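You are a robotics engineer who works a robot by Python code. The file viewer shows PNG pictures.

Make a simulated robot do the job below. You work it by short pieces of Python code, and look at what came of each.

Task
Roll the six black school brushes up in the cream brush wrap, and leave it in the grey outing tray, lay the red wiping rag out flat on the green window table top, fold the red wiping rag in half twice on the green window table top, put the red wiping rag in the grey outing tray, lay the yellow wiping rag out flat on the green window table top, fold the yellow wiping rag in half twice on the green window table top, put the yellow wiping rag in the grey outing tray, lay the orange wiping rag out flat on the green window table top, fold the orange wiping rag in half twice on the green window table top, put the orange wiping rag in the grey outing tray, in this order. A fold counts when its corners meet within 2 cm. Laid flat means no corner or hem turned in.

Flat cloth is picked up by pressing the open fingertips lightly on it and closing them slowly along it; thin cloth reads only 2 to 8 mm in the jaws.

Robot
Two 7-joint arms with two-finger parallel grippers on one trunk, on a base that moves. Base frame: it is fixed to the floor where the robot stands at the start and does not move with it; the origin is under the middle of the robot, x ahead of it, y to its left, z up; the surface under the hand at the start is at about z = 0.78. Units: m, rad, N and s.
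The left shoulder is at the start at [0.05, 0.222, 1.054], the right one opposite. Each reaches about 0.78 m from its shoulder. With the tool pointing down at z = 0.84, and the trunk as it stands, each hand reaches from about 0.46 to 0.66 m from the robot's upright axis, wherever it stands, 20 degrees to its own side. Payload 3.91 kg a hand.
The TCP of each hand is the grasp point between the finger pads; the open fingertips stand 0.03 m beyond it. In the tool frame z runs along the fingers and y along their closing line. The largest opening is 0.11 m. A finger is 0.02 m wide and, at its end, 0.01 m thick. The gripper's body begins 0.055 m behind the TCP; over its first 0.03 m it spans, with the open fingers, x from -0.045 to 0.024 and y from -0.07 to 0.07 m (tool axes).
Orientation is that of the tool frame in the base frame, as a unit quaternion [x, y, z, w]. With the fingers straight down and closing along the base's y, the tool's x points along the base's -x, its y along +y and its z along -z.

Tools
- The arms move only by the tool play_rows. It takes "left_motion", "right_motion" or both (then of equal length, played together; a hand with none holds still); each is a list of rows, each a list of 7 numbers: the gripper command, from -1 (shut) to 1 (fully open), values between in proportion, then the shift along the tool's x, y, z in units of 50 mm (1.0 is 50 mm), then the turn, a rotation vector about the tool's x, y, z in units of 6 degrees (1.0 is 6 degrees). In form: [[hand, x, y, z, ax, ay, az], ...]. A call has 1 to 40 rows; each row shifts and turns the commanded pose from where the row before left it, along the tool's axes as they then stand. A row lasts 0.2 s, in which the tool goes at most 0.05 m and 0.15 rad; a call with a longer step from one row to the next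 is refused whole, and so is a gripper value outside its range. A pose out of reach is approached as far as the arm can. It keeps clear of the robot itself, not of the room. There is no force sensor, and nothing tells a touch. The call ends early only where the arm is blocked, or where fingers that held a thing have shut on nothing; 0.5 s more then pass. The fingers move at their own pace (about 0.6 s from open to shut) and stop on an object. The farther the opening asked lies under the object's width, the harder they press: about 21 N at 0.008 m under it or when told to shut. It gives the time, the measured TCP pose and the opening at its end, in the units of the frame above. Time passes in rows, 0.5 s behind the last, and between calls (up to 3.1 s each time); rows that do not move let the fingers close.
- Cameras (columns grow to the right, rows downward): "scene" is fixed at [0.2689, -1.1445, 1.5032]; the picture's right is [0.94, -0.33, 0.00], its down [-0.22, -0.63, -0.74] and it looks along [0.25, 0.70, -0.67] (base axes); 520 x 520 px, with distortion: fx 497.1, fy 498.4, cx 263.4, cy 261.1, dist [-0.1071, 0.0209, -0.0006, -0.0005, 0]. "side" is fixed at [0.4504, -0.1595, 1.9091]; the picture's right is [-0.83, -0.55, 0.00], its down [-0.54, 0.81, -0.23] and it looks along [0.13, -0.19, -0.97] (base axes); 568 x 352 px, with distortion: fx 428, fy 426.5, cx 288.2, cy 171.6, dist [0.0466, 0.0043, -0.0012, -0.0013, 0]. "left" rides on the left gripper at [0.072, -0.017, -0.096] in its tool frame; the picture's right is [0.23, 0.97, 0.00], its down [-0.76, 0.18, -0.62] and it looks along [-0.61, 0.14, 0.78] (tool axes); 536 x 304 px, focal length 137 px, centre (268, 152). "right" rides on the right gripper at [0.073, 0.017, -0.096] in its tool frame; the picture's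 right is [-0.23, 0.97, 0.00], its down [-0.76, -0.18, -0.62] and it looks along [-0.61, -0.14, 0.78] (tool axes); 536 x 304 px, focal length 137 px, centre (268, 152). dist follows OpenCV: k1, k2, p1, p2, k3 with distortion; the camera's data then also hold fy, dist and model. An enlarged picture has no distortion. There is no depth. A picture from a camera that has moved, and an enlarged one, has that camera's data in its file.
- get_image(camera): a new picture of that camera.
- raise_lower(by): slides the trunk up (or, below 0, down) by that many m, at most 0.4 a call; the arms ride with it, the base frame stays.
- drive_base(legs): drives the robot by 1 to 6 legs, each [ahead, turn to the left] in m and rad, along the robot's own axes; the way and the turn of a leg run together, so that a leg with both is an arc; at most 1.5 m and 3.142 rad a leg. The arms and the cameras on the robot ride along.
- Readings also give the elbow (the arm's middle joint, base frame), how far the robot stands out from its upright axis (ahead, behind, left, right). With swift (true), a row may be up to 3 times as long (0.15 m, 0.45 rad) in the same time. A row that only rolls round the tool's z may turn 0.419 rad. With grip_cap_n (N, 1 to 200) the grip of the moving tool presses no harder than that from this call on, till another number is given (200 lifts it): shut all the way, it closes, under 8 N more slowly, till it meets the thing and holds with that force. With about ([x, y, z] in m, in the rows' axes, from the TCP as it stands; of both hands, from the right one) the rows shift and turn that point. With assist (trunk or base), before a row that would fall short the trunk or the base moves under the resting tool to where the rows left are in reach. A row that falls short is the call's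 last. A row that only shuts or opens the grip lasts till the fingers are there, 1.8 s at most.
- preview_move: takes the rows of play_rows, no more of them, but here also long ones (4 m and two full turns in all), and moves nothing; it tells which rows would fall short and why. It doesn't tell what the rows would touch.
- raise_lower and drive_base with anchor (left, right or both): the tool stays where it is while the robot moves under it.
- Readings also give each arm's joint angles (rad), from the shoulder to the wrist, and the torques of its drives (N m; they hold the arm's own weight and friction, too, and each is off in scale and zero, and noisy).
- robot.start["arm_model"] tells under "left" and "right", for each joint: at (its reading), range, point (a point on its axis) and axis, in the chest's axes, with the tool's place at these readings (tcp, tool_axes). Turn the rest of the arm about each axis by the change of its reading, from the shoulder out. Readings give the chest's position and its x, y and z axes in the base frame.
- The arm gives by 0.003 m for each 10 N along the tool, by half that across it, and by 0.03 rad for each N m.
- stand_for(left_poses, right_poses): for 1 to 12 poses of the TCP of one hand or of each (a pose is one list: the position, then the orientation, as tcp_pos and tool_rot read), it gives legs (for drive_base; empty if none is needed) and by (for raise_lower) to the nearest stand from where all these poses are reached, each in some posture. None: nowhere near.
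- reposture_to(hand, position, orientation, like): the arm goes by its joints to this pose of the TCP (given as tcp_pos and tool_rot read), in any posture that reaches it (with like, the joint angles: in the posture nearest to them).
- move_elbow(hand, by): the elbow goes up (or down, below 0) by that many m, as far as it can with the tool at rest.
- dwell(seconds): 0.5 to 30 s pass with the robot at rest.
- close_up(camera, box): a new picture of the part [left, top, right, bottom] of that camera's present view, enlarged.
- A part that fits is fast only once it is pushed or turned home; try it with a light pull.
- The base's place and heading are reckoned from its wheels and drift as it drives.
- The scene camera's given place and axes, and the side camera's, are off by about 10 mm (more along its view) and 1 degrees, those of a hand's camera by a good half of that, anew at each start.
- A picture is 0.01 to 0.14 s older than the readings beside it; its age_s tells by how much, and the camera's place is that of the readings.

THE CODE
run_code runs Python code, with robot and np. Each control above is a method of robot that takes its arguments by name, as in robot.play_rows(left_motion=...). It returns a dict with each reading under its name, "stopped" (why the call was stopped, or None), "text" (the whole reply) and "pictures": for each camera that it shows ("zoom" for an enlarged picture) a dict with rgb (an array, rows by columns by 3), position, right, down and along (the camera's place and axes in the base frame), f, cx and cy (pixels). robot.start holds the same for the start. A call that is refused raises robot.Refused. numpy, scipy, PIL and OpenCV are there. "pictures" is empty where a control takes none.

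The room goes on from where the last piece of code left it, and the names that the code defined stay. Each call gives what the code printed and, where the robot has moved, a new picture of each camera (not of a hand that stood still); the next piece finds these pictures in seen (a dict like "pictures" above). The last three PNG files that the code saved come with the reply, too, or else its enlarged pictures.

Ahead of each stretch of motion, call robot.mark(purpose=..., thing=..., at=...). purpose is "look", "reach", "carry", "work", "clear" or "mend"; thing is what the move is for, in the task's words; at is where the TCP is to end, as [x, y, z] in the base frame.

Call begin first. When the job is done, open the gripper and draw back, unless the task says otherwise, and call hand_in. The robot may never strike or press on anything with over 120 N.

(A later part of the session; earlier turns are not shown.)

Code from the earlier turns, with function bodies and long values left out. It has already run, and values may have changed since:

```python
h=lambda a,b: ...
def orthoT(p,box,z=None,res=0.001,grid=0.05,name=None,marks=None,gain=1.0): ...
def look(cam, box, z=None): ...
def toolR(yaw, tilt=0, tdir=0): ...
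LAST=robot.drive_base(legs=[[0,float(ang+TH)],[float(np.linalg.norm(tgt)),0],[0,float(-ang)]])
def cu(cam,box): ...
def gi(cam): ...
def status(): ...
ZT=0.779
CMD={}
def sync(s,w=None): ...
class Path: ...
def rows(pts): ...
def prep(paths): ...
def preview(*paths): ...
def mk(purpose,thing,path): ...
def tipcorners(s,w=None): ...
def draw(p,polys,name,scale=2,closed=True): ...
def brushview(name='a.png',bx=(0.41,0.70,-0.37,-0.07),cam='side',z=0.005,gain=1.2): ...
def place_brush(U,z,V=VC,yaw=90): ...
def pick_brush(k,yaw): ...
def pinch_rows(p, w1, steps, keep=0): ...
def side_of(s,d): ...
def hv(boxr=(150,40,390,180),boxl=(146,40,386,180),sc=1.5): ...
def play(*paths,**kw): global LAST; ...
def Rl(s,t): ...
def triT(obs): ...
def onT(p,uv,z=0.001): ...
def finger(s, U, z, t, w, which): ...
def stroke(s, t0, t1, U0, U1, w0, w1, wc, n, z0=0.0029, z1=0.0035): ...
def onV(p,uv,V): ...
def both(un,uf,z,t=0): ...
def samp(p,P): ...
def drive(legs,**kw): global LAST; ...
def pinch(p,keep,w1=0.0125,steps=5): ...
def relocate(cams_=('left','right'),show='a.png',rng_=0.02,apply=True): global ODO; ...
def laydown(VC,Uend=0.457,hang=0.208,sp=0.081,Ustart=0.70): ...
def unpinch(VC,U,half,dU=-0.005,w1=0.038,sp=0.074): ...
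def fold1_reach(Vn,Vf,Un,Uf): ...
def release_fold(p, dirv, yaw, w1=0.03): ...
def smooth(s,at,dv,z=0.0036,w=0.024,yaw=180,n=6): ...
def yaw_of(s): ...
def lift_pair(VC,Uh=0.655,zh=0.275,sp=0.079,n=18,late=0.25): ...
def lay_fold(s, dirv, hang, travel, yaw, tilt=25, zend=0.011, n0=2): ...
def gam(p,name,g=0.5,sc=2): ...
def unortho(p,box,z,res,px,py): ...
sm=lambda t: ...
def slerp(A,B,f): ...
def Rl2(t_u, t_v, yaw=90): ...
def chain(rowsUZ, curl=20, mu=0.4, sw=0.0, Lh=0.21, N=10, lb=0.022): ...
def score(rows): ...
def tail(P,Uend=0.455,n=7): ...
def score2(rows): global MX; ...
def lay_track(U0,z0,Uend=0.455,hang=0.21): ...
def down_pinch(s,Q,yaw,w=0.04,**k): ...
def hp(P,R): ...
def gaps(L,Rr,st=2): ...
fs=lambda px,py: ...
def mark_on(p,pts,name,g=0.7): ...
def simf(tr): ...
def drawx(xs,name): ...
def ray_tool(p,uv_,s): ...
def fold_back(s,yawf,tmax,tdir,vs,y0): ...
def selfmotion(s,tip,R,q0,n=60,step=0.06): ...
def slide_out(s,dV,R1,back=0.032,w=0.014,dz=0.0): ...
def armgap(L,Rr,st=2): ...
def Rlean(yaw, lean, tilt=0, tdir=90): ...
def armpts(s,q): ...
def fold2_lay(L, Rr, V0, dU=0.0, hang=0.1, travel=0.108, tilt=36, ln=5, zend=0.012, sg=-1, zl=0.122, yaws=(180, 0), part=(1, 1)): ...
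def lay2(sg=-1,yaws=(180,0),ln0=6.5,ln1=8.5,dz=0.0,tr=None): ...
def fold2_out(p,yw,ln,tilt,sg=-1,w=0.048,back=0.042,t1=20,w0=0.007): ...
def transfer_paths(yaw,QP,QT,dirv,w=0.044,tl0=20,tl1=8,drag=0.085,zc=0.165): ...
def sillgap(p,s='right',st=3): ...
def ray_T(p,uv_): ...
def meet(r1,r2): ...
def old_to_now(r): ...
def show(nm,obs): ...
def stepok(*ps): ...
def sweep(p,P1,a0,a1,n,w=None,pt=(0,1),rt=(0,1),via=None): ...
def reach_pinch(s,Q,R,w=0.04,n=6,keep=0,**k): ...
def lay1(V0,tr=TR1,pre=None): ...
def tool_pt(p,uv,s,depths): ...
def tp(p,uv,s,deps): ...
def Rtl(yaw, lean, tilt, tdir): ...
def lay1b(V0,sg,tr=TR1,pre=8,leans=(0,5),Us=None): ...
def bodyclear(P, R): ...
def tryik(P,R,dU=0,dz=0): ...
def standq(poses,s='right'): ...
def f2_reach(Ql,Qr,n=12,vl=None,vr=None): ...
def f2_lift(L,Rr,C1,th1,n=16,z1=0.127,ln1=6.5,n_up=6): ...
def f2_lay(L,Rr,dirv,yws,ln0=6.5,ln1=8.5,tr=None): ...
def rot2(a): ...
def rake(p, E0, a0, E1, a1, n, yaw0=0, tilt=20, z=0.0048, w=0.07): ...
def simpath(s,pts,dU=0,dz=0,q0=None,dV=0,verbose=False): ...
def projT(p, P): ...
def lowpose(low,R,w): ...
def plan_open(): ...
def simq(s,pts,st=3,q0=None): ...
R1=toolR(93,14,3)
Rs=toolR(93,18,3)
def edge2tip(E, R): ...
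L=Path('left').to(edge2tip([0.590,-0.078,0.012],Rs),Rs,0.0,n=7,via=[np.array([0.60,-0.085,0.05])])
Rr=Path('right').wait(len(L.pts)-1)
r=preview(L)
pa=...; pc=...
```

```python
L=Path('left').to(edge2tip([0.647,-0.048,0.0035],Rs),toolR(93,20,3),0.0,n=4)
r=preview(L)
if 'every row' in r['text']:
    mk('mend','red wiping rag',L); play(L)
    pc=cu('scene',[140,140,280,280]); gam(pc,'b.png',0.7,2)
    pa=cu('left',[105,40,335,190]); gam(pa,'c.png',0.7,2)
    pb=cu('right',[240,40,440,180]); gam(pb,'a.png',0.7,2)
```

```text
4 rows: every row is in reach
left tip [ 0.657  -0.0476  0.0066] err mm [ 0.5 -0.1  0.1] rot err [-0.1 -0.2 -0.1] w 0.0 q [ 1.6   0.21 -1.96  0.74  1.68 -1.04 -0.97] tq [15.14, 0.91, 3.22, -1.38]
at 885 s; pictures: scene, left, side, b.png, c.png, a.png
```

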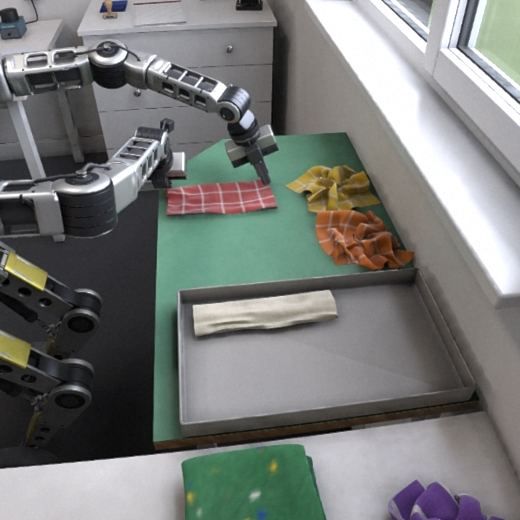

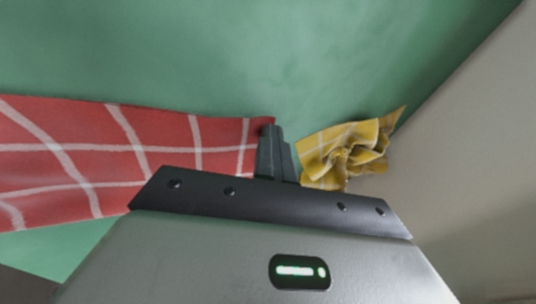

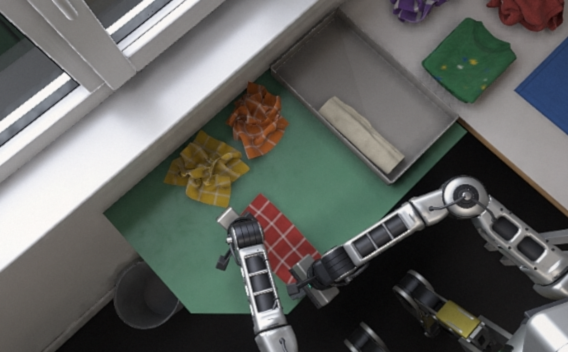

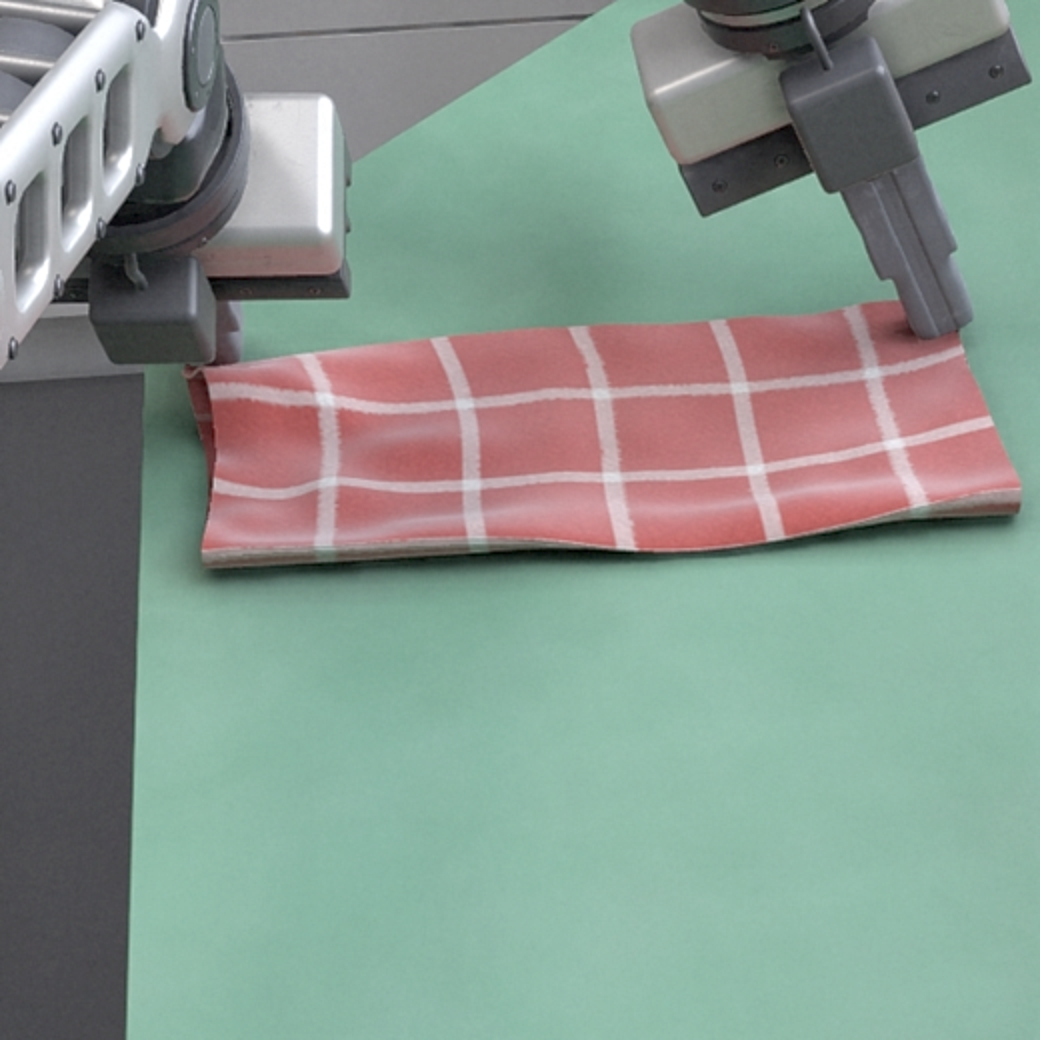

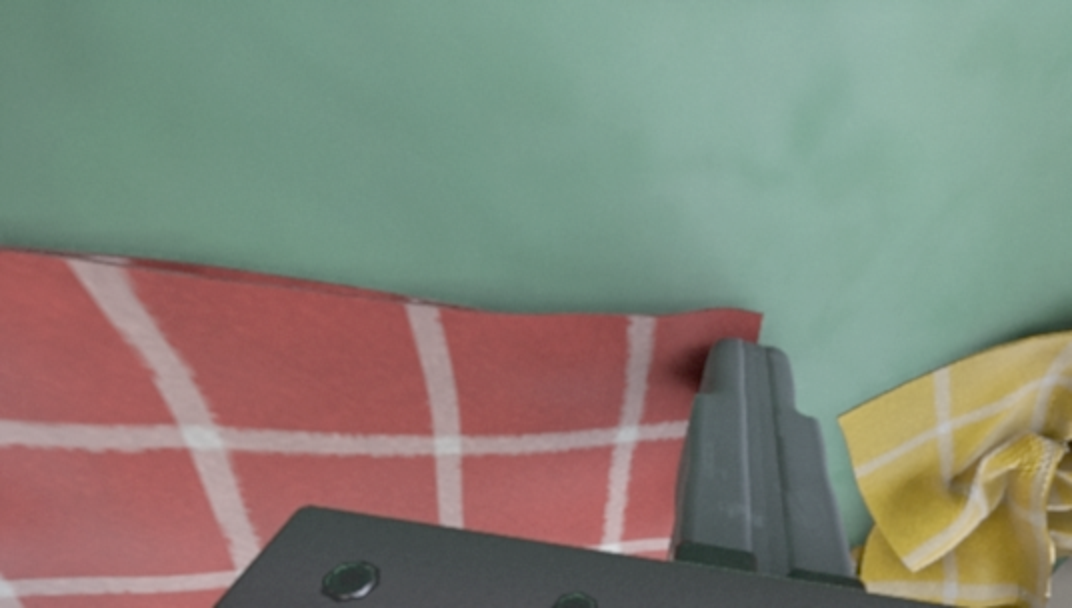

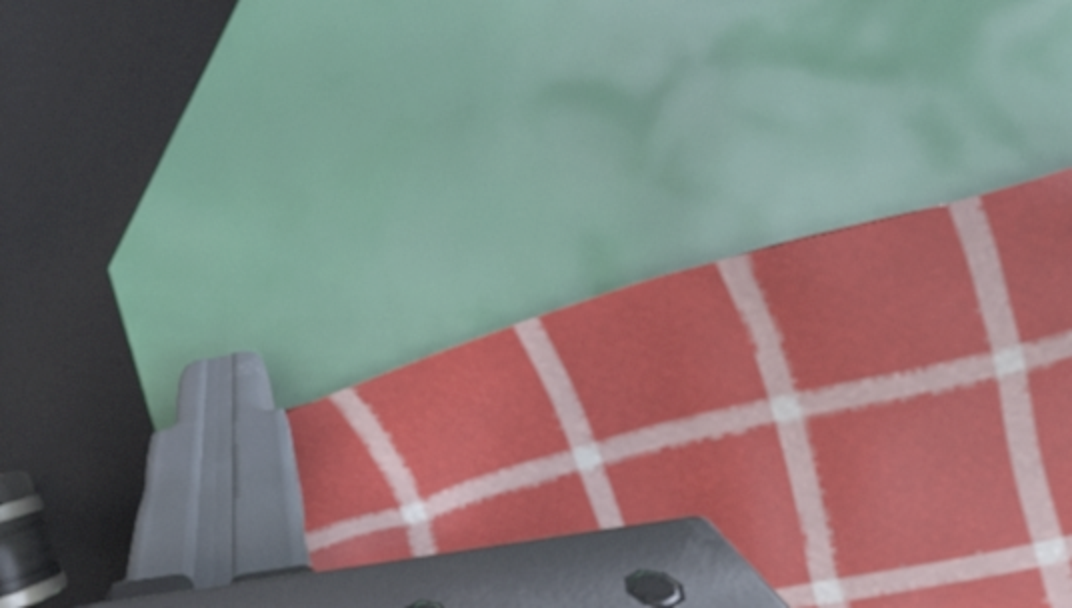

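```python
import inspect
print(status())
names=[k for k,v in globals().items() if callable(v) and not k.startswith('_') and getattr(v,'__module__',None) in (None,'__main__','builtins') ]
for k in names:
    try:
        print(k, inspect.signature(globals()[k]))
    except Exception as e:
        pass
cu('scene',[110,110,290,290])
```

```text
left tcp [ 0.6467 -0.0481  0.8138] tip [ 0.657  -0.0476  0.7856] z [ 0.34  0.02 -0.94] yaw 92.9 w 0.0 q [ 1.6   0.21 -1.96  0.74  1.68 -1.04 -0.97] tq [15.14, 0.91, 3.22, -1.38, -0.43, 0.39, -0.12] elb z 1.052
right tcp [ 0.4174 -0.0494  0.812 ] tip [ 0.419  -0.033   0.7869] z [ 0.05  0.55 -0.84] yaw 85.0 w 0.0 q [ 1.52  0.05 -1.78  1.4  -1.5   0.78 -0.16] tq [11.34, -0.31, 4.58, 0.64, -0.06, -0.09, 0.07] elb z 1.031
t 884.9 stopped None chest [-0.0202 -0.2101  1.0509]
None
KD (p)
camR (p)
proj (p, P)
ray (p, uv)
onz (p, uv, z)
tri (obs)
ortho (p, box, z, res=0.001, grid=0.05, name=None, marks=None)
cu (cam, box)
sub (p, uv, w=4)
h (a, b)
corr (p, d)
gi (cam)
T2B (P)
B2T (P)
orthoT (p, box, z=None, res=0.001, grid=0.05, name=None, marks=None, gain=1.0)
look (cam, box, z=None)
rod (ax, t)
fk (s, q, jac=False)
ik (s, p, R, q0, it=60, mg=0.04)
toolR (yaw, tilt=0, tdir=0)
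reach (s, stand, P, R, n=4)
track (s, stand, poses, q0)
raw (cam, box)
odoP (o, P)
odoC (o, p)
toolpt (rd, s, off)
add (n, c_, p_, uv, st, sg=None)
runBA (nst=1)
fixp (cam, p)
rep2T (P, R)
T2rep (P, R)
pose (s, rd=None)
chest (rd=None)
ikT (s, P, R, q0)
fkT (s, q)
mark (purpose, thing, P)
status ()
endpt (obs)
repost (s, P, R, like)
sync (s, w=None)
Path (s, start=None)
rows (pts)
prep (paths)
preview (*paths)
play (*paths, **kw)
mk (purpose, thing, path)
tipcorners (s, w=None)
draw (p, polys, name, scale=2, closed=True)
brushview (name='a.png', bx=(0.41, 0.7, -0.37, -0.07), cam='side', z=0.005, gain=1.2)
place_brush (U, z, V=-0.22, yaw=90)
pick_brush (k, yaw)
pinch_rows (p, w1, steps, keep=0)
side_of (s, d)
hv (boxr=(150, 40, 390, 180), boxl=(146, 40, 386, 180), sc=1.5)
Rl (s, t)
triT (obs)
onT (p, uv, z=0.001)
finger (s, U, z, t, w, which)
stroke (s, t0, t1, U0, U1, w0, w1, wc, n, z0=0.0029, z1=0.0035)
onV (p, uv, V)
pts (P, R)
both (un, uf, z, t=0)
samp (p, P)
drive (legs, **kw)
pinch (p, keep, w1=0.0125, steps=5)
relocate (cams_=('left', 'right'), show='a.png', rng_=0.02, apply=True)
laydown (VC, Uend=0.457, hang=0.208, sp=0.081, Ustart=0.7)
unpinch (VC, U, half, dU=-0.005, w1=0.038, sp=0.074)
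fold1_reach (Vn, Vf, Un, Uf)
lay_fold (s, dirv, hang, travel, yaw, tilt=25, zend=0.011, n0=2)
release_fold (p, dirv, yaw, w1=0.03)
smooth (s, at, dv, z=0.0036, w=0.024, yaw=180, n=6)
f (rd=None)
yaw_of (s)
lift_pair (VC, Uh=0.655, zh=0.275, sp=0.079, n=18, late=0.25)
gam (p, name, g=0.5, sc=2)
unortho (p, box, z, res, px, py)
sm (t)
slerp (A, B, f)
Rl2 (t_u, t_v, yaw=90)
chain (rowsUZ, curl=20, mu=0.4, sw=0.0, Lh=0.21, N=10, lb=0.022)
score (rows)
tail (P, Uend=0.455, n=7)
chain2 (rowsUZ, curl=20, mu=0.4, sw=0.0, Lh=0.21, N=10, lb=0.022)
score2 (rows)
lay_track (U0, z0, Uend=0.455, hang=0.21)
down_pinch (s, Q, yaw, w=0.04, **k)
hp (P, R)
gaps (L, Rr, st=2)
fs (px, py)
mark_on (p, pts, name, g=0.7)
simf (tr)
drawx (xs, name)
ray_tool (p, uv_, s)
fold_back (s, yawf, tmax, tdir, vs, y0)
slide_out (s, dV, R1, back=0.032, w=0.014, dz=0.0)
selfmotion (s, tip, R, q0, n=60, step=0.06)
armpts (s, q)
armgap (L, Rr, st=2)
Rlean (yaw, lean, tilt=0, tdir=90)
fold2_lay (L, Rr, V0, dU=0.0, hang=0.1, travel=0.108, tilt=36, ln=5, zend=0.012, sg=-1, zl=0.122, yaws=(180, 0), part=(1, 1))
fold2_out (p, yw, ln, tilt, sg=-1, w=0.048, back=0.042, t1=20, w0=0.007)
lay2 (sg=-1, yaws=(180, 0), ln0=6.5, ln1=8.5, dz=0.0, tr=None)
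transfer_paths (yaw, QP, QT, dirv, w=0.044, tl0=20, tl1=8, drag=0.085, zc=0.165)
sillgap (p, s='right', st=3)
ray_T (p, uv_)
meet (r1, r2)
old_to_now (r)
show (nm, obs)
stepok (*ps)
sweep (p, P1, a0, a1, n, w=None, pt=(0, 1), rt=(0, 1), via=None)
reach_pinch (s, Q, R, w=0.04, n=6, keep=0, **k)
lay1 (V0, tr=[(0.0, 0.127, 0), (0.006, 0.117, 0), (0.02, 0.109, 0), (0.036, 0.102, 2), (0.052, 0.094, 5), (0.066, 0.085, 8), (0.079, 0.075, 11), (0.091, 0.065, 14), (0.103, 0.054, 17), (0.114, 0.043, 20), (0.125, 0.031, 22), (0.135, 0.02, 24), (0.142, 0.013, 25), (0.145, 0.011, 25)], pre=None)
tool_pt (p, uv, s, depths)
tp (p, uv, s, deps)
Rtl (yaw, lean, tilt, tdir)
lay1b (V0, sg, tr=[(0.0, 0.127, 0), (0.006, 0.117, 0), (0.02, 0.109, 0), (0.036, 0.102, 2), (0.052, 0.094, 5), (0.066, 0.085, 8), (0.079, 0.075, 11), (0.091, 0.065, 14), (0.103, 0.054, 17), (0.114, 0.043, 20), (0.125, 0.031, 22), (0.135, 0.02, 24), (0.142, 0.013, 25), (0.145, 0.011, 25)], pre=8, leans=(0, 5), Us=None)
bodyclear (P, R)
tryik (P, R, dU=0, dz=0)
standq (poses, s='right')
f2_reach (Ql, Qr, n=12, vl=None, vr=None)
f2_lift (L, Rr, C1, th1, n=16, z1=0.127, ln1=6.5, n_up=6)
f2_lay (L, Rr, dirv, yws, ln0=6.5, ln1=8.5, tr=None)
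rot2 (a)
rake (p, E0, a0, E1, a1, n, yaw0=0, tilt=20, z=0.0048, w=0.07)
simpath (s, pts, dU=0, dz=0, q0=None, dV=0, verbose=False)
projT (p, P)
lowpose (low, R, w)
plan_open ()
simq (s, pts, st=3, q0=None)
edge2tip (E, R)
at 885 s; pictures: 1701_zoom.png
```

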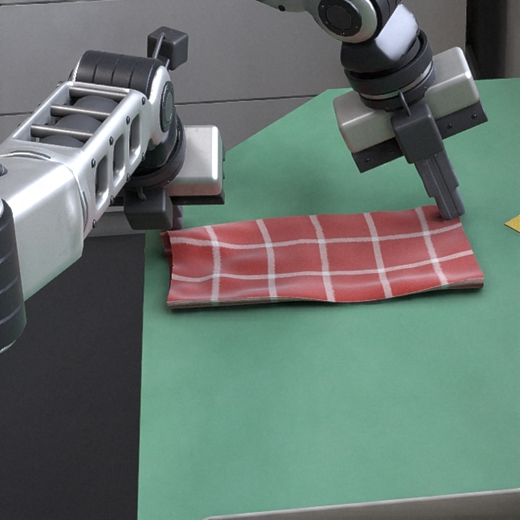

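```python
p=cu('scene',[150,175,200,225])
pr=gi('right'); gam(pr,'a.png',0.7,2)
ps=look('side',(0.36,0.72,-0.22,0.03))
from PIL import Image
Image.fromarray(p['rgb']).save('b.png'); Image.fromarray(ps['rgb']).save('c.png')
print(CMD)
```

```text
{'left': (array([ 0.6565, -0.0475,  0.0066]), array([[-0.0523,  0.9384,  0.3416],
       [ 0.9986,  0.0492,  0.0179],
       [-0.    ,  0.342 , -0.9397]]), np.float64(0.0)), 'right': (array([ 0.4182, -0.0338,  0.0049]), array([[ 0.0731,  0.9962,  0.0475],
       [ 0.8355, -0.0872,  0.5426],
       [ 0.5446,  0.    , -0.8387]]), np.float64(0.0))}
at 885 s; pictures: a.png, b.png, c.png
```

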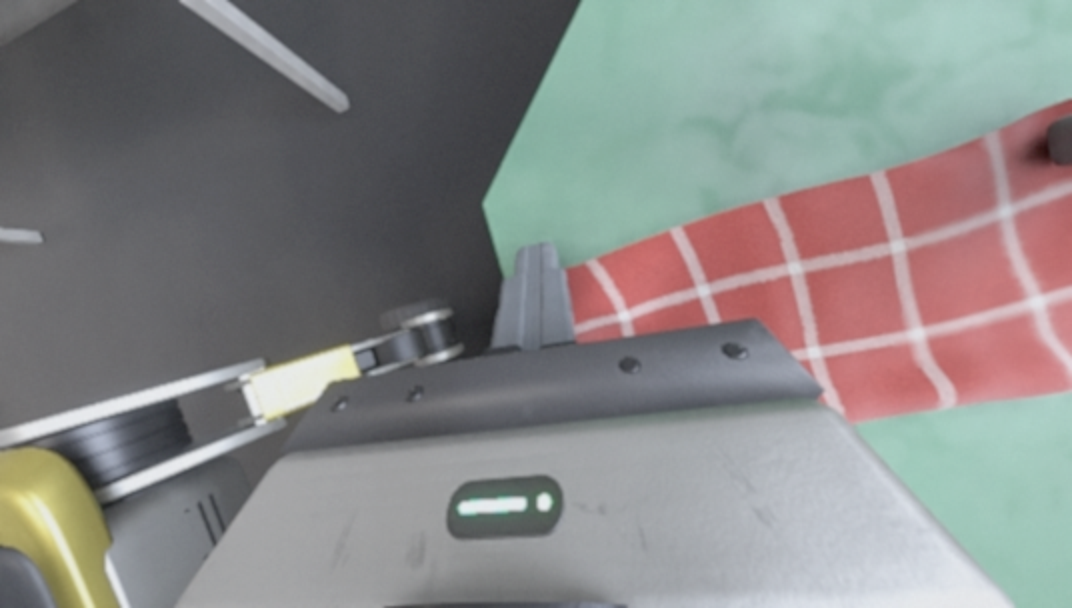

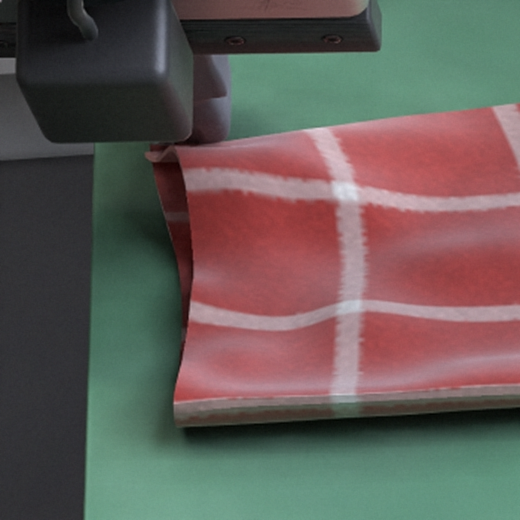

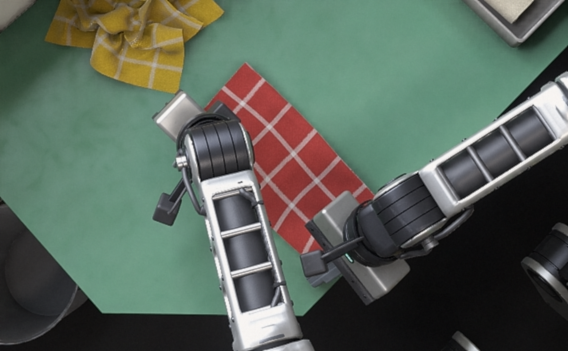

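```python
L=Path('left'); Rr=Path('right')
L.to(np.array([0.657,-0.046,0.03]),toolR(93,20,3),0.0,n=3)
sweep(L,np.array([0.64,-0.02,0.10]),(93,20,3),(110,12,3),6,w=0.02)
Rr.wait(3)
Rr.to(np.array([0.416,-0.026,0.010]),toolR(85,33,85),0.0,n=2)
Rr.to(np.array([0.413,-0.021,0.035]),toolR(85,33,85),0.0,n=3)
Rr.to(np.array([0.41,-0.045,0.055]),toolR(83,35,83),0.0,n=1)
print(len(L.pts),len(Rr.pts))
sweep(Rr,np.array([0.385,-0.30,0.10]),(83,35,83),(60,58,60),12,w=0.0)
L.wait(3)
sweep(L,np.array([0.50,-0.07,0.075]),(110,12,3),(165,4,3),9,w=0.06)
print(len(L.pts),len(Rr.pts), stepok(L,Rr))
print(armgap(L,Rr,1))
r=preview(L,Rr); print(r['text'][:300])
```

```text
10 10
max step 0.131 0.033
22 22 True
(0, 27, (0.2)) (1, 31, (0.21)) (2, 38, (0.21)) (3, 43, (0.22)) (4, 45, (0.22)) (5, 54, (0.24)) (6, 62, (0.25)) (7, 67, (0.27)) (8, 70, (0.28)) (9, 73, (0.28)) (10, 77, (0.28)) (11, 92, (0.28)) (12, 112, (0.28)) (13, 136, (0.22)) (14, 149, (0.22)) (15, 163, (0.22)) (16, 178, (0.22)) (17, 195, (0.22)) (18, 212, (0.21)) (19, 227, (0.21)) (20, 232, (0.21)) (21, 234, (0.21))
[ 1.9   0.46 -2.    1.45  1.85 -1.3   0.62] [ 1.61  1.25 -1.85  2.34 -1.87  0.38  0.17]
(array([ 1.9008,  0.463 , -2.0024,  1.4462,  1.8492, -1.3015,  0.6205]), array([ 1.6116,  1.2468, -1.8471,  2.3351, -1.8748,  0.3841,  0.1716]))
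21 rows: every row is in reach
every row is in reach
at 885 s; pictures: scene, side
```

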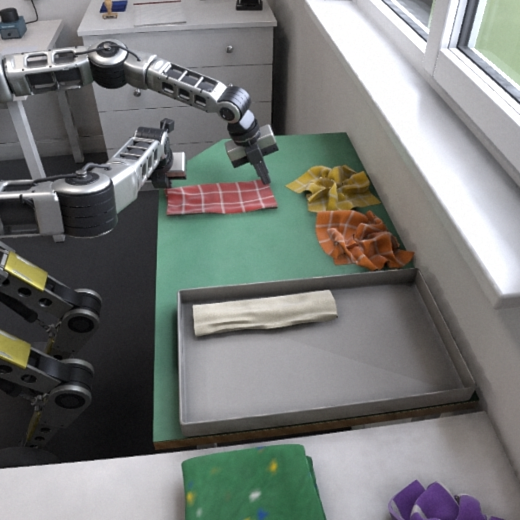

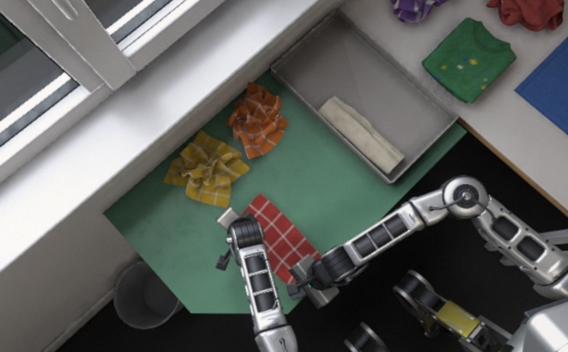

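```python
Lall,Rall=L,Rr
def part(p,a,b):
    q=Path(p.s if hasattr(p,'s') else p.side)
    q.pts=p.pts[a:b]
    return q
print(vars(L).keys())
L1=part(Lall,0,9); R1=part(Rall,0,9)
mk('clear','red wiping rag',L1)
play(L1,R1)
p=cu('scene',[130,140,290,300]); gam(gi('right'),'a.png',0.7,2); Image.fromarray(p['rgb']).save('b.png')
```

```text
dict_keys(['s', 'pts'])
left tip [ 0.6419 -0.0212  0.0949] err mm [0.7 0.7 0.1] rot err [ 0.1 -0.4 -0.3] w 0.018 q [ 1.74  0.23 -1.91  0.66  1.81 -1.32 -0.86] tq [15.66, -0.27, 3.27, -1.95]
right tip [ 0.4128 -0.0202  0.0358] err mm [-0.2  0.8  0.8] rot err [ 0.1  0.  -0.1] w 0.0 q [ 1.57  0.02 -1.74  1.4  -1.48  0.83 -0.13] tq [13.27, -0.32, 6.83, -0.01]
at 887 s; pictures: scene, right, left, side, a.png, b.png
```

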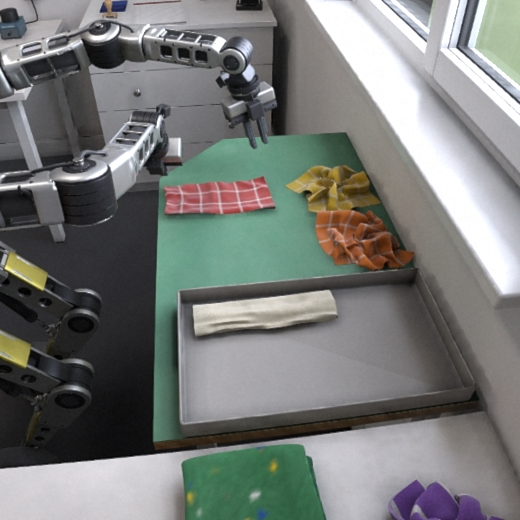

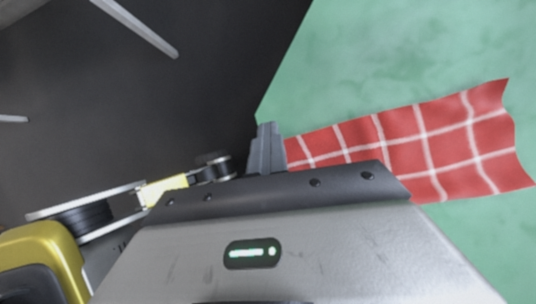

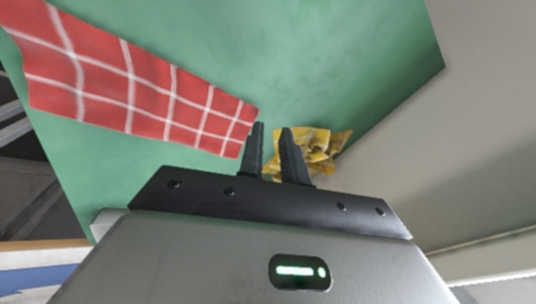

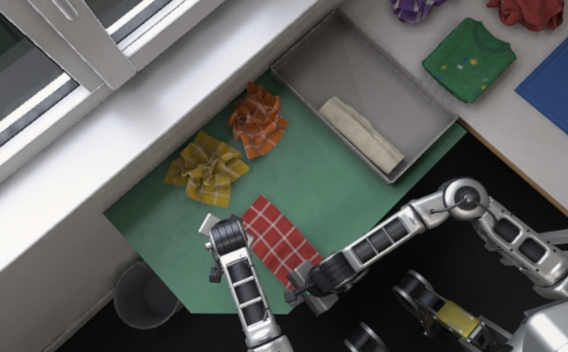

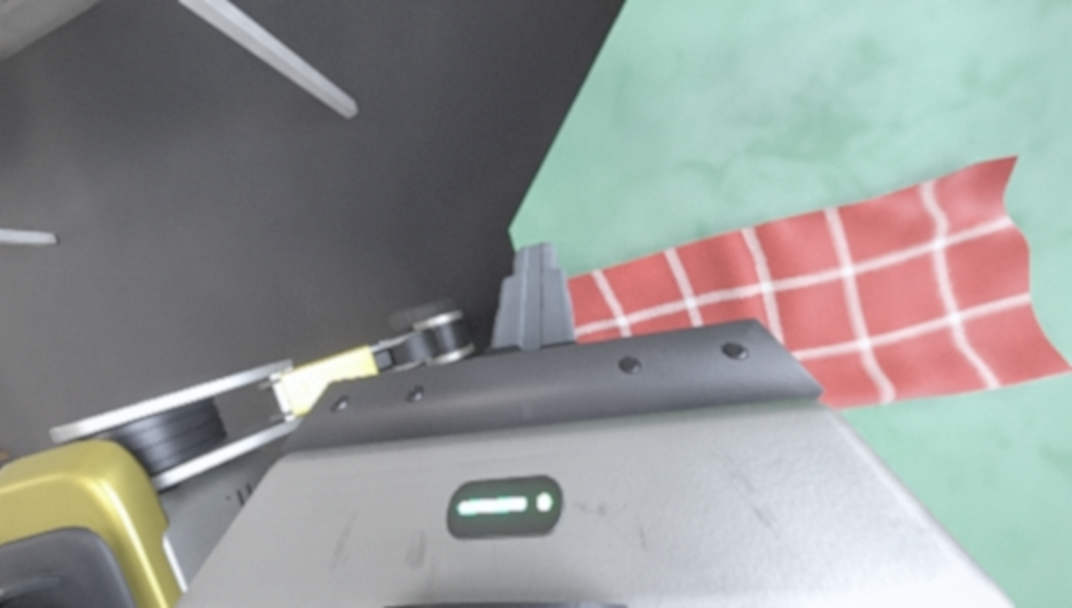

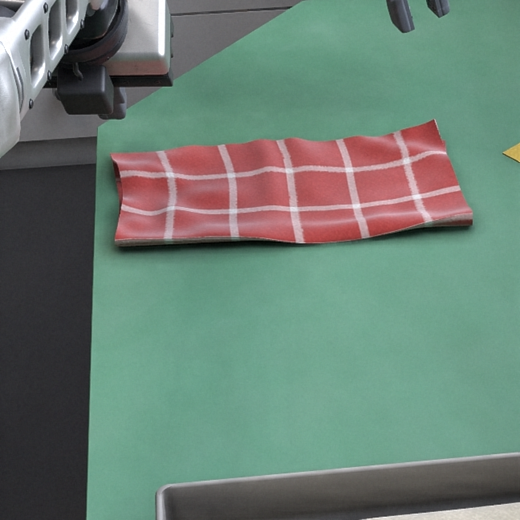

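```python
L2=part(Lall,8,22); R2=part(Rall,8,22)
mk('reach','red wiping rag',L2)
play(L2,R2)
ps=look('side',(0.36,0.72,-0.22,0.03))
orthoT(ps,(0.36,0.72,-0.22,0.03),z=ZT+0.005,res=0.0005,grid=0.02,name='a.png')
p=cu('scene',[140,150,290,260]); Image.fromarray(p['rgb']).save('b.png')
orthoT(p,(0.36,0.72,-0.22,0.03),z=ZT+0.005,res=0.0005,grid=0.02,name='c.png')
```

```text
left tip [ 0.5003 -0.0698  0.074 ] err mm [ 0.3  0.2 -1. ] rot err [-0.2 -0.2 -0.1] w 0.0592 q [ 1.92  0.46 -2.04  1.45  1.87 -1.27  0.62] tq [12.79, 0.44, 5.31, -2.25]
right tip [ 0.3846 -0.2998  0.0994] err mm [-0.4  0.2 -0.6] rot err [-0.  -0.3 -0.1] w 0.0 q [ 1.59  1.25 -1.83  2.34 -1.9   0.38  0.18] tq [7.85, 0.06, 5.69, 1.23]
at 890 s; pictures: scene, right, left, side, a.png, b.png, c.png
```

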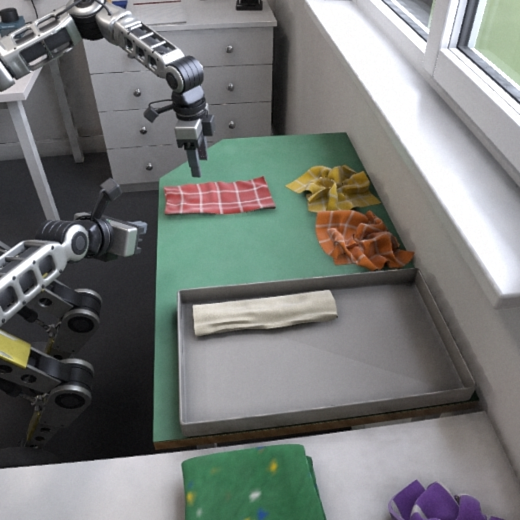

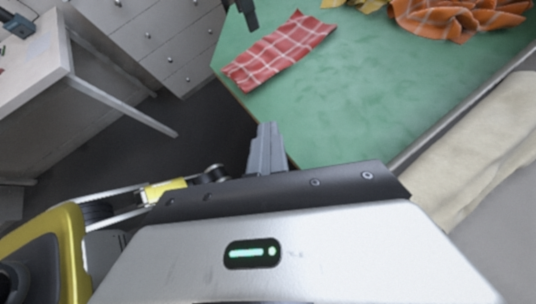

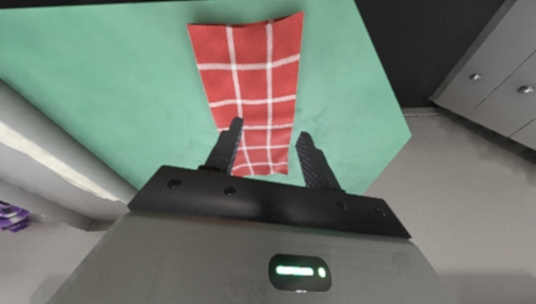

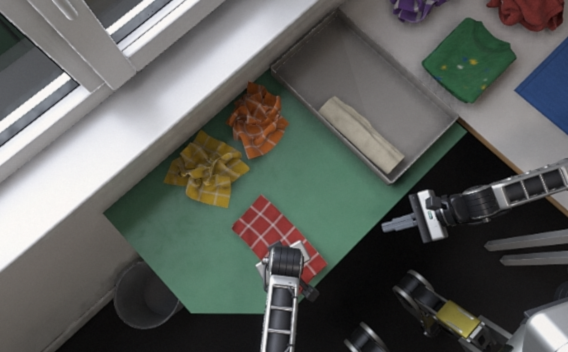

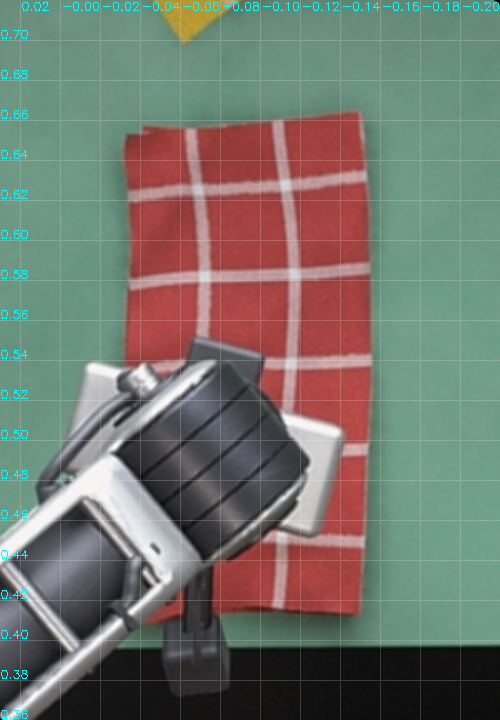

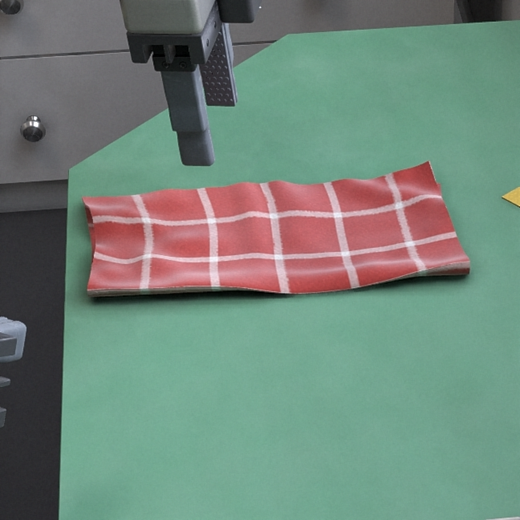

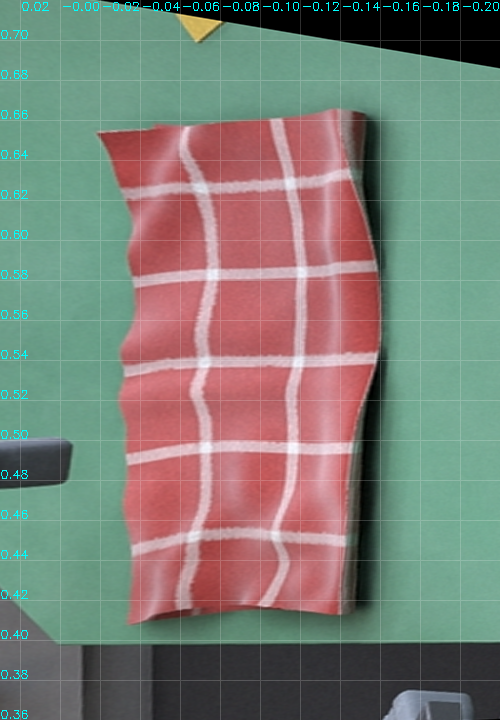

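```python
L=Path('left')
sweep(L,np.array([0.455,-0.093,0.018]),(165,4,3),(180,0,3),5,w=0.065)
L.to(np.array([0.455,-0.093,0.003]),toolR(180),0.065,n=3).wait(1)
n0=len(L.pts)
L.to(np.array([0.420,-0.093,0.003]),toolR(180),0.065,n=6)
print(stepok(L)); 
r=preview(L); print(r['text'][:80])
mk('work','red wiping rag',L)
play(L)
p=cu('scene',[130,150,280,260]); Image.fromarray(p['rgb']).save('b.png'); gam(gi('left'),'a.png',0.7,2)
```

```text
max step 0.066 0.022
True
15 rows: every row is in reach
every row is in reach
left tip [ 0.4223 -0.0933  0.0032] err mm [ 2.3 -0.3  0.2] rot err [ 0.2 -0.6 -0.1] w 0.0651 q [ 1.88  0.46 -2.15  1.73  1.79 -1.11  1.13] tq [9.82, 0.2, 3.87, -0.71]
at 893 s; pictures: scene, left, side, b.png, a.png
```

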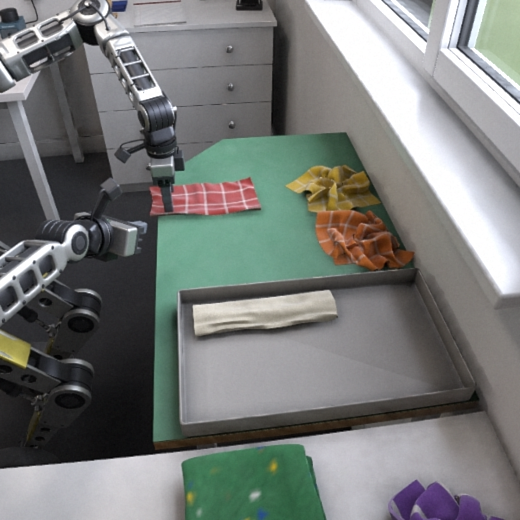

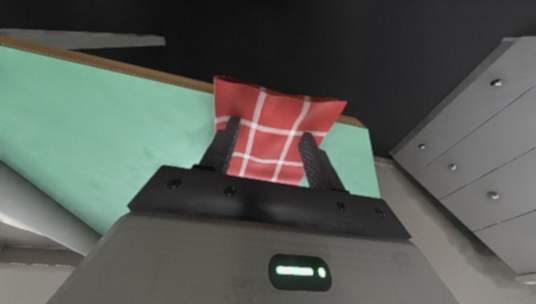

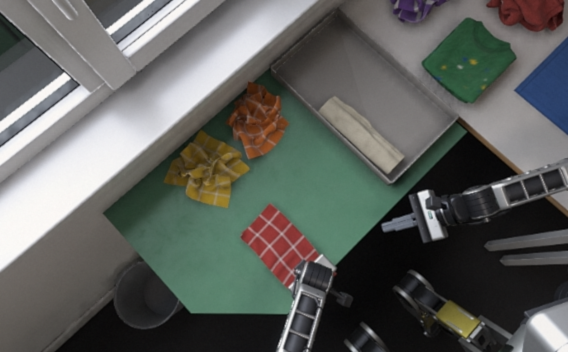

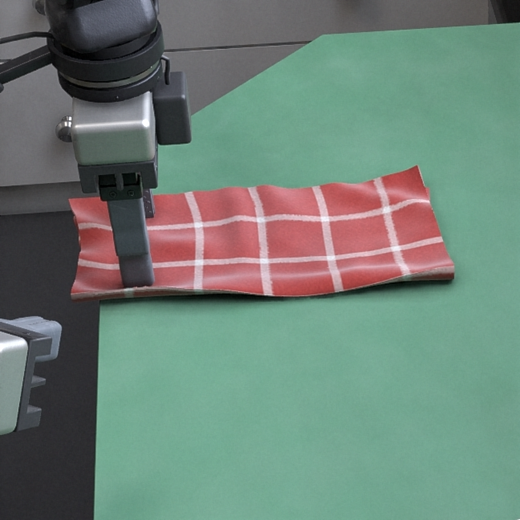

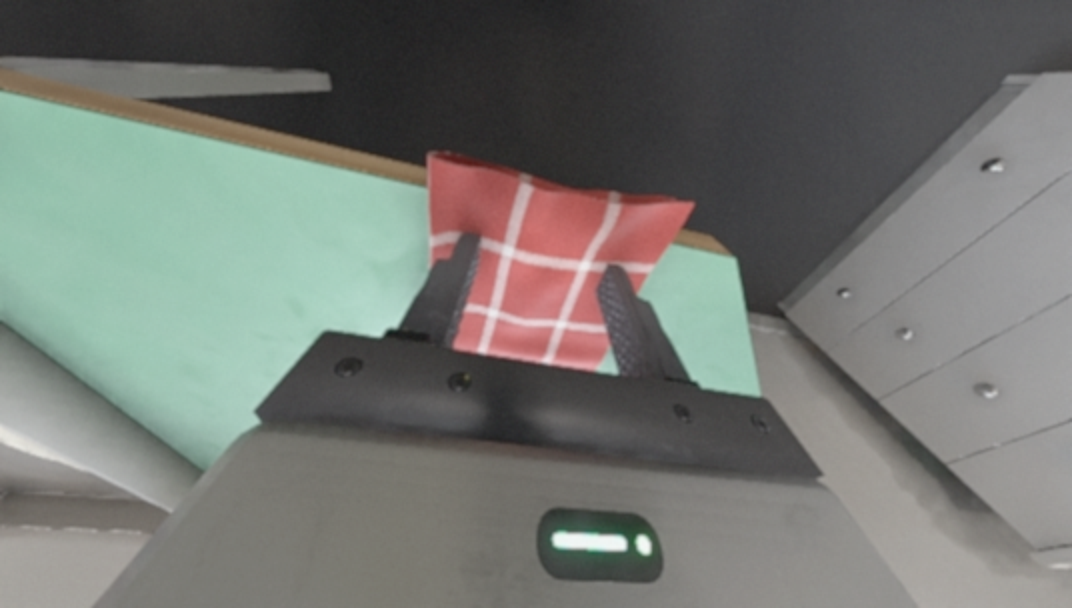

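```python
pl=gi('left')
p=cu('scene',[135,175,185,225]); Image.fromarray(p['rgb']).save('b.png')
pz=cu('left',[205,50,355,150]); Image.fromarray(pz['rgb']).save('a.png')
for uv in [(428,153),(525,174),(570,186),(617,192),(693,202)]:
    print(uv, onT(pl,h(*uv),0.005), onT(pl,h(*uv),0.0))
q0=np.array(LAST['left_joint_pos']) if 'left_joint_pos' in LAST else None
print([k for k in LAST.keys()])
am=robot.start['arm_model']['left']
print([j['range'] for j in am['joints']] if 'joints' in am else am)
```

```text
(428, 153) [ 0.3804 -0.1513  0.005 ] [ 0.3817 -0.1527  0.    ]
(525, 174) [ 0.379  -0.1112  0.005 ] [ 0.3803 -0.1111  0.    ]
(570, 186) [ 0.3793 -0.0911  0.005 ] [ 0.3805 -0.0902  0.    ]
(617, 192) [ 0.3769 -0.07    0.005 ] [ 0.378  -0.0683  0.    ]
(693, 202) [ 0.373  -0.0346  0.005 ] [ 0.3739 -0.0315  0.    ]
['stopped', 'text', 'time_s', 'left_tcp_pos', 'left_tool_rot', 'left_grip_width', 'left_joint angles', 'left_joint torques', 'left_elbow', 'right_tcp_pos', 'right_tool_rot', 'right_grip_width', 'right_joint angles', 'right_joint torques', 'right_elbow', "left joints allow a turn about the tool's z of", 'trunk travel left (down, up)', 'robot x, y, heading', 'stands out', 'chest position', 'chest axes', 'pictures']
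{'at': [2.03959, 0.07191, -1.57132, 1.37811, -1.11509, 1.68843, -1.80781], 'range': [[-1.15192, 2.96706], [-0.40143, 2.56563], [-2.56563, 2.56563], [0.03491, 2.51327], [-2.86234, 2.86234], [-2.00713, 2.00713], [-3.00197, 3.00197]], 'point': [[0.05, 0.1578, 0.0], [0.05, 0.2222, 0.0], [0.1294, 0.2287, 0.0402], [0.3161, 0.2237, 0.1348], [0.3548, 0.1399, 0.1543], [0.4006, -0.0491, 0.1774], [0.4005, -0.0491, 0.1224]], 'axis': [[0.0, -1.0, 0.0], [-0.4518, 0.0, 0.8921], [-0.8898, -0.0718, -0.4507], [0.4518, 0.0005, -0.8921], [-0.2335, 0.9652, -0.1178], [0.972, 0.235, -0.0009], [0.0008, 0.0006, 1.0]], 'slides': [False, False, False, False, False, False, False], 'tcp': [0.4004, -0.0492, -0.0126], 'tool_axes': [[-1.0, -0.0003, 0.0008], [-0.0003, 1.0, -0.0006], [-0.0008, -0.0006, -1.0]]}
at 893 s; pictures: b.png, a.png
```

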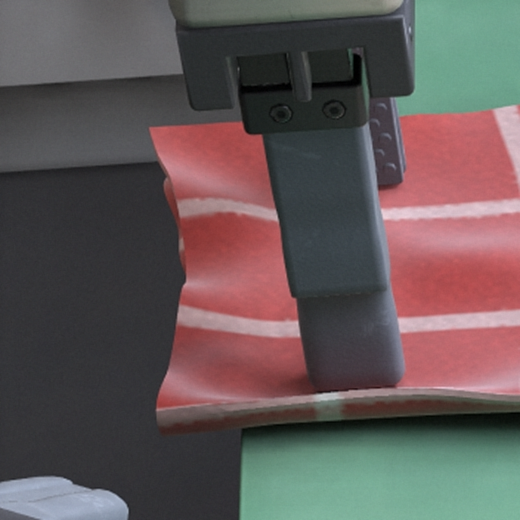

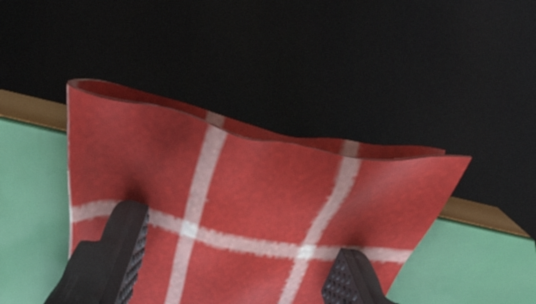

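```python
for (yw,tl,td) in [(270,76,0),(265,76,-5),(260,76,-10),(256,76,-14),(270,65,0),(270,85,0)]:
    L=Path('left')
    L.to(np.array([0.415,-0.093,0.003]),toolR(180),0.065,n=1)
    L.to(np.array([0.415,-0.093,0.02]),toolR(180),0.065,n=2)
    sweep(L,np.array([0.355,-0.091,0.008]),(180,0,td),(yw,tl,td),18,w=0.042,via=np.array([0.36,-0.09,0.06]))
    L.to(np.array([0.392,-0.091,0.002]),toolR(yw,tl,td),0.042,n=4)
    bad,Q=simpath('left',L.pts)
    print((yw,tl,td),bad,np.round(Q[-1],2),np.round(np.abs(np.array(Q)).max(0),2))
print(toolR(270,76,0))
```

```text
(270, 76, 0) [13, 14, 15, 16, 17] [ 0.27  0.68 -1.22  2.27 -0.81 -1.35  2.96] [2.09 0.73 2.26 2.47 1.82 1.8  2.96]
(265, 76, -5) [13, 14, 15, 16, 17] [ 0.24  0.74 -1.18  2.29 -0.79 -1.23  2.96] [2.08 0.81 2.26 2.47 1.82 1.67 2.96]
(260, 76, -10) [13, 14, 15, 16, 17, 18] [ 0.21  0.81 -1.13  2.31 -0.76 -1.09  2.96] [2.07 0.89 2.26 2.47 1.82 1.52 2.96]
(256, 76, -14) [13, 14, 15, 16, 17, 18] [ 0.17  0.85 -1.08  2.31 -0.74 -0.98  2.95] [2.07 0.95 2.25 2.47 1.82 1.39 2.96]
(270, 65, 0) [15, 16, 17, 18] [ 0.53  0.71 -1.35  2.35 -0.45 -1.54  2.96] [2.09 0.72 2.25 2.47 1.82 1.78 2.96]
(270, 85, 0) [13, 14, 15, 16] [-0.1   0.53 -0.9   2.17 -1.15 -1.02  2.95] [2.08 0.73 2.27 2.47 1.82 1.83 2.96]
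[[-0.     -0.2419  0.9703]
 [-1.      0.      0.    ]
 [-0.     -0.9703 -0.2419]]
at 893 s; pictures: none, as the robot has not moved
```

```python
def mkclamp(via,rt=(0,1),n=18,yw=270,tl=76,td=0,P1=(0.358,-0.093,0.003)):
    L=Path('left')
    L.to(np.array([0.4145,-0.093,0.003]),toolR(180),0.065,n=1)
    L.to(np.array([0.4145,-0.093,0.022]),toolR(180),0.065,n=2)
    sweep(L,np.array(P1),(180,0,td),(yw,tl,td),n,w=0.042,via=np.array(via),rt=rt)
    return L
for via in [(0.36,-0.16,0.04),(0.36,-0.18,0.04),(0.35,-0.17,0.02),(0.37,-0.19,0.05)]:
  for rt in [(0,1),(0.1,1)]:
    L=mkclamp(via,rt,n=21)
    bad,Q=simpath('left',L.pts)
    print(via,rt,bad,np.round(np.abs(np.array(Q)).max(0),2), stepok(L))
for P,R,w in L.pts: print(np.round(P,3),np.round(R[:,2],2),round(w,3))
```

```text
max step 0.119 0.01
(0.36, -0.16, 0.04) (0, 1) [] [2.06 0.7  2.23 2.44 1.83 1.84 2.96] True
max step 0.133 0.01
(0.36, -0.16, 0.04) (0.1, 1) [] [2.06 0.7  2.24 2.44 1.83 1.83 2.96] True
max step 0.119 0.01
(0.36, -0.18, 0.04) (0, 1) [] [2.05 0.7  2.22 2.43 1.83 1.86 2.96] True
max step 0.133 0.01
(0.36, -0.18, 0.04) (0.1, 1) [] [2.06 0.7  2.23 2.43 1.83 1.84 2.96] True
max step 0.119 0.01
(0.35, -0.17, 0.02) (0, 1) [] [2.04 0.7  2.23 2.43 1.83 1.85 2.96] True
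max step 0.133 0.01
(0.35, -0.17, 0.02) (0.1, 1) [] [2.04 0.7  2.24 2.43 1.83 1.84 2.96] True
max step 0.119 0.01
(0.37, -0.19, 0.05) (0, 1) [] [2.06 0.7  2.21 2.42 1.83 1.86 2.96] True
max step 0.133 0.01
(0.37, -0.19, 0.05) (0.1, 1) [] [2.07 0.7  2.23 2.42 1.83 1.85 2.96] True
[ 0.42  -0.093  0.003] [ 0.  0. -1.] 0.065
[ 0.414 -0.093  0.003] [ 0.  0. -1.] 0.065
[ 0.414 -0.093  0.012] [ 0.  0. -1.] 0.065
[ 0.414 -0.093  0.022] [ 0.  0. -1.] 0.065
[ 0.414 -0.094  0.022] [ 0.  0. -1.] 0.065
[ 0.412 -0.098  0.023] [ 0.  0. -1.] 0.064
[ 0.41  -0.103  0.025] [ 0.01  0.   -1.  ] 0.064
[ 0.406 -0.11   0.027] [ 0.05  0.   -1.  ] 0.063
[ 0.402 -0.117  0.028] [ 0.11  0.   -0.99] 0.062
[ 0.398 -0.124  0.03 ] [ 0.19  0.   -0.98] 0.06
[ 0.394 -0.13   0.031] [ 0.27  0.   -0.96] 0.059
[ 0.389 -0.136  0.032] [ 0.35  0.   -0.94] 0.058
[ 0.385 -0.139  0.032] [ 0.43  0.   -0.9 ] 0.056
[ 0.38  -0.141  0.032] [ 0.51  0.   -0.86] 0.054
[ 0.376 -0.141  0.03 ] [ 0.58  0.   -0.82] 0.053
[ 0.372 -0.139  0.028] [ 0.65  0.   -0.76] 0.051
[ 0.369 -0.136  0.026] [ 0.71  0.   -0.71] 0.049
[ 0.366 -0.13   0.022] [ 0.77  0.   -0.64] 0.048
[ 0.364 -0.124  0.019] [ 0.82  0.   -0.57] 0.047
[ 0.362 -0.117  0.015] [ 0.86  0.   -0.5 ] 0.045
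[ 0.361 -0.11   0.011] [ 0.9   0.   -0.43] 0.044
[ 0.359 -0.103  0.008] [ 0.94  0.   -0.35] 0.043
[ 0.359 -0.098  0.005] [ 0.96  0.   -0.29] 0.043
[ 0.358 -0.094  0.004] [ 0.97  0.   -0.25] 0.042
[ 0.358 -0.093  0.003] [ 0.97  0.   -0.24] 0.042
at 893 s; pictures: none, as the robot has not moved
```

```python
def tipbox(P,R,w):
    return np.array([P+R@np.array([a,b*(w/2+c),0]) for a in(-0.01,0.01) for b in(-1,1) for c in (0,0.01)])
L=Path('left')
L.to(np.array([0.4145,-0.093,0.003]),toolR(180),0.065,n=1)
L.to(np.array([0.4145,-0.093,0.028]),toolR(180),0.065,n=2)
sweep(L,np.array([0.358,-0.093,0.003]),(180,0,0),(270,76,0),20,w=0.042,via=np.array([0.345,-0.18,0.055]))
bad,Q=simpath('left',L.pts); print(bad, stepok(L))
for P,R,w in L.pts[3:]:
    c=tipbox(P,R,w); m=c[c[:,0]>0.366]
    print(np.round(P,3), None if len(m)==0 else np.round(m[:,2].min(),3))
Rr=Path('right').wait(len(L.pts)-1)
armgap(L,Rr,3)
r=preview(L); print(r['text'][:200])
```

```text
max step 0.125 0.012
[] True
[ 0.414 -0.093  0.028] 0.028
[ 0.413 -0.094  0.028] 0.028
[ 0.411 -0.098  0.029] 0.029
[ 0.406 -0.103  0.031] 0.029
[ 0.401 -0.109  0.033] 0.03
[ 0.395 -0.116  0.035] 0.029
[ 0.388 -0.122  0.036] 0.029
[ 0.382 -0.128  0.037] 0.033
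[ 0.376 -0.133  0.037] 0.034
[ 0.37  -0.136  0.037] 0.042
[ 0.366 -0.136  0.035] 0.043
[ 0.362 -0.136  0.033] 0.042
[ 0.359 -0.133  0.03 ] 0.041
[ 0.357 -0.128  0.026] 0.039
[ 0.356 -0.122  0.022] 0.043
[ 0.356 -0.116  0.017] 0.039
[ 0.356 -0.109  0.013] 0.04
[ 0.357 -0.103  0.009] 0.038
[ 0.357 -0.098  0.006] 0.035
[ 0.358 -0.094  0.004] None
[ 0.358 -0.093  0.003] None
(0, 188, (0.14)) (3, 183, (0.16)) (6, 166, (0.16)) (9, 131, (0.15)) (12, 115, (0.14)) (15, 121, (0.09)) (18, 138, (0.08)) (21, 163, (0.07)) (23, 170, (0.06))
[ 0.2   0.69 -1.28  2.33 -0.91 -1.41  2.96] [ 1.6   1.25 -1.83  2.34 -1.88  0.39  0.17]
23 rows: every row is in reach
every row is in reach
at 893 s; pictures: scene, side
```

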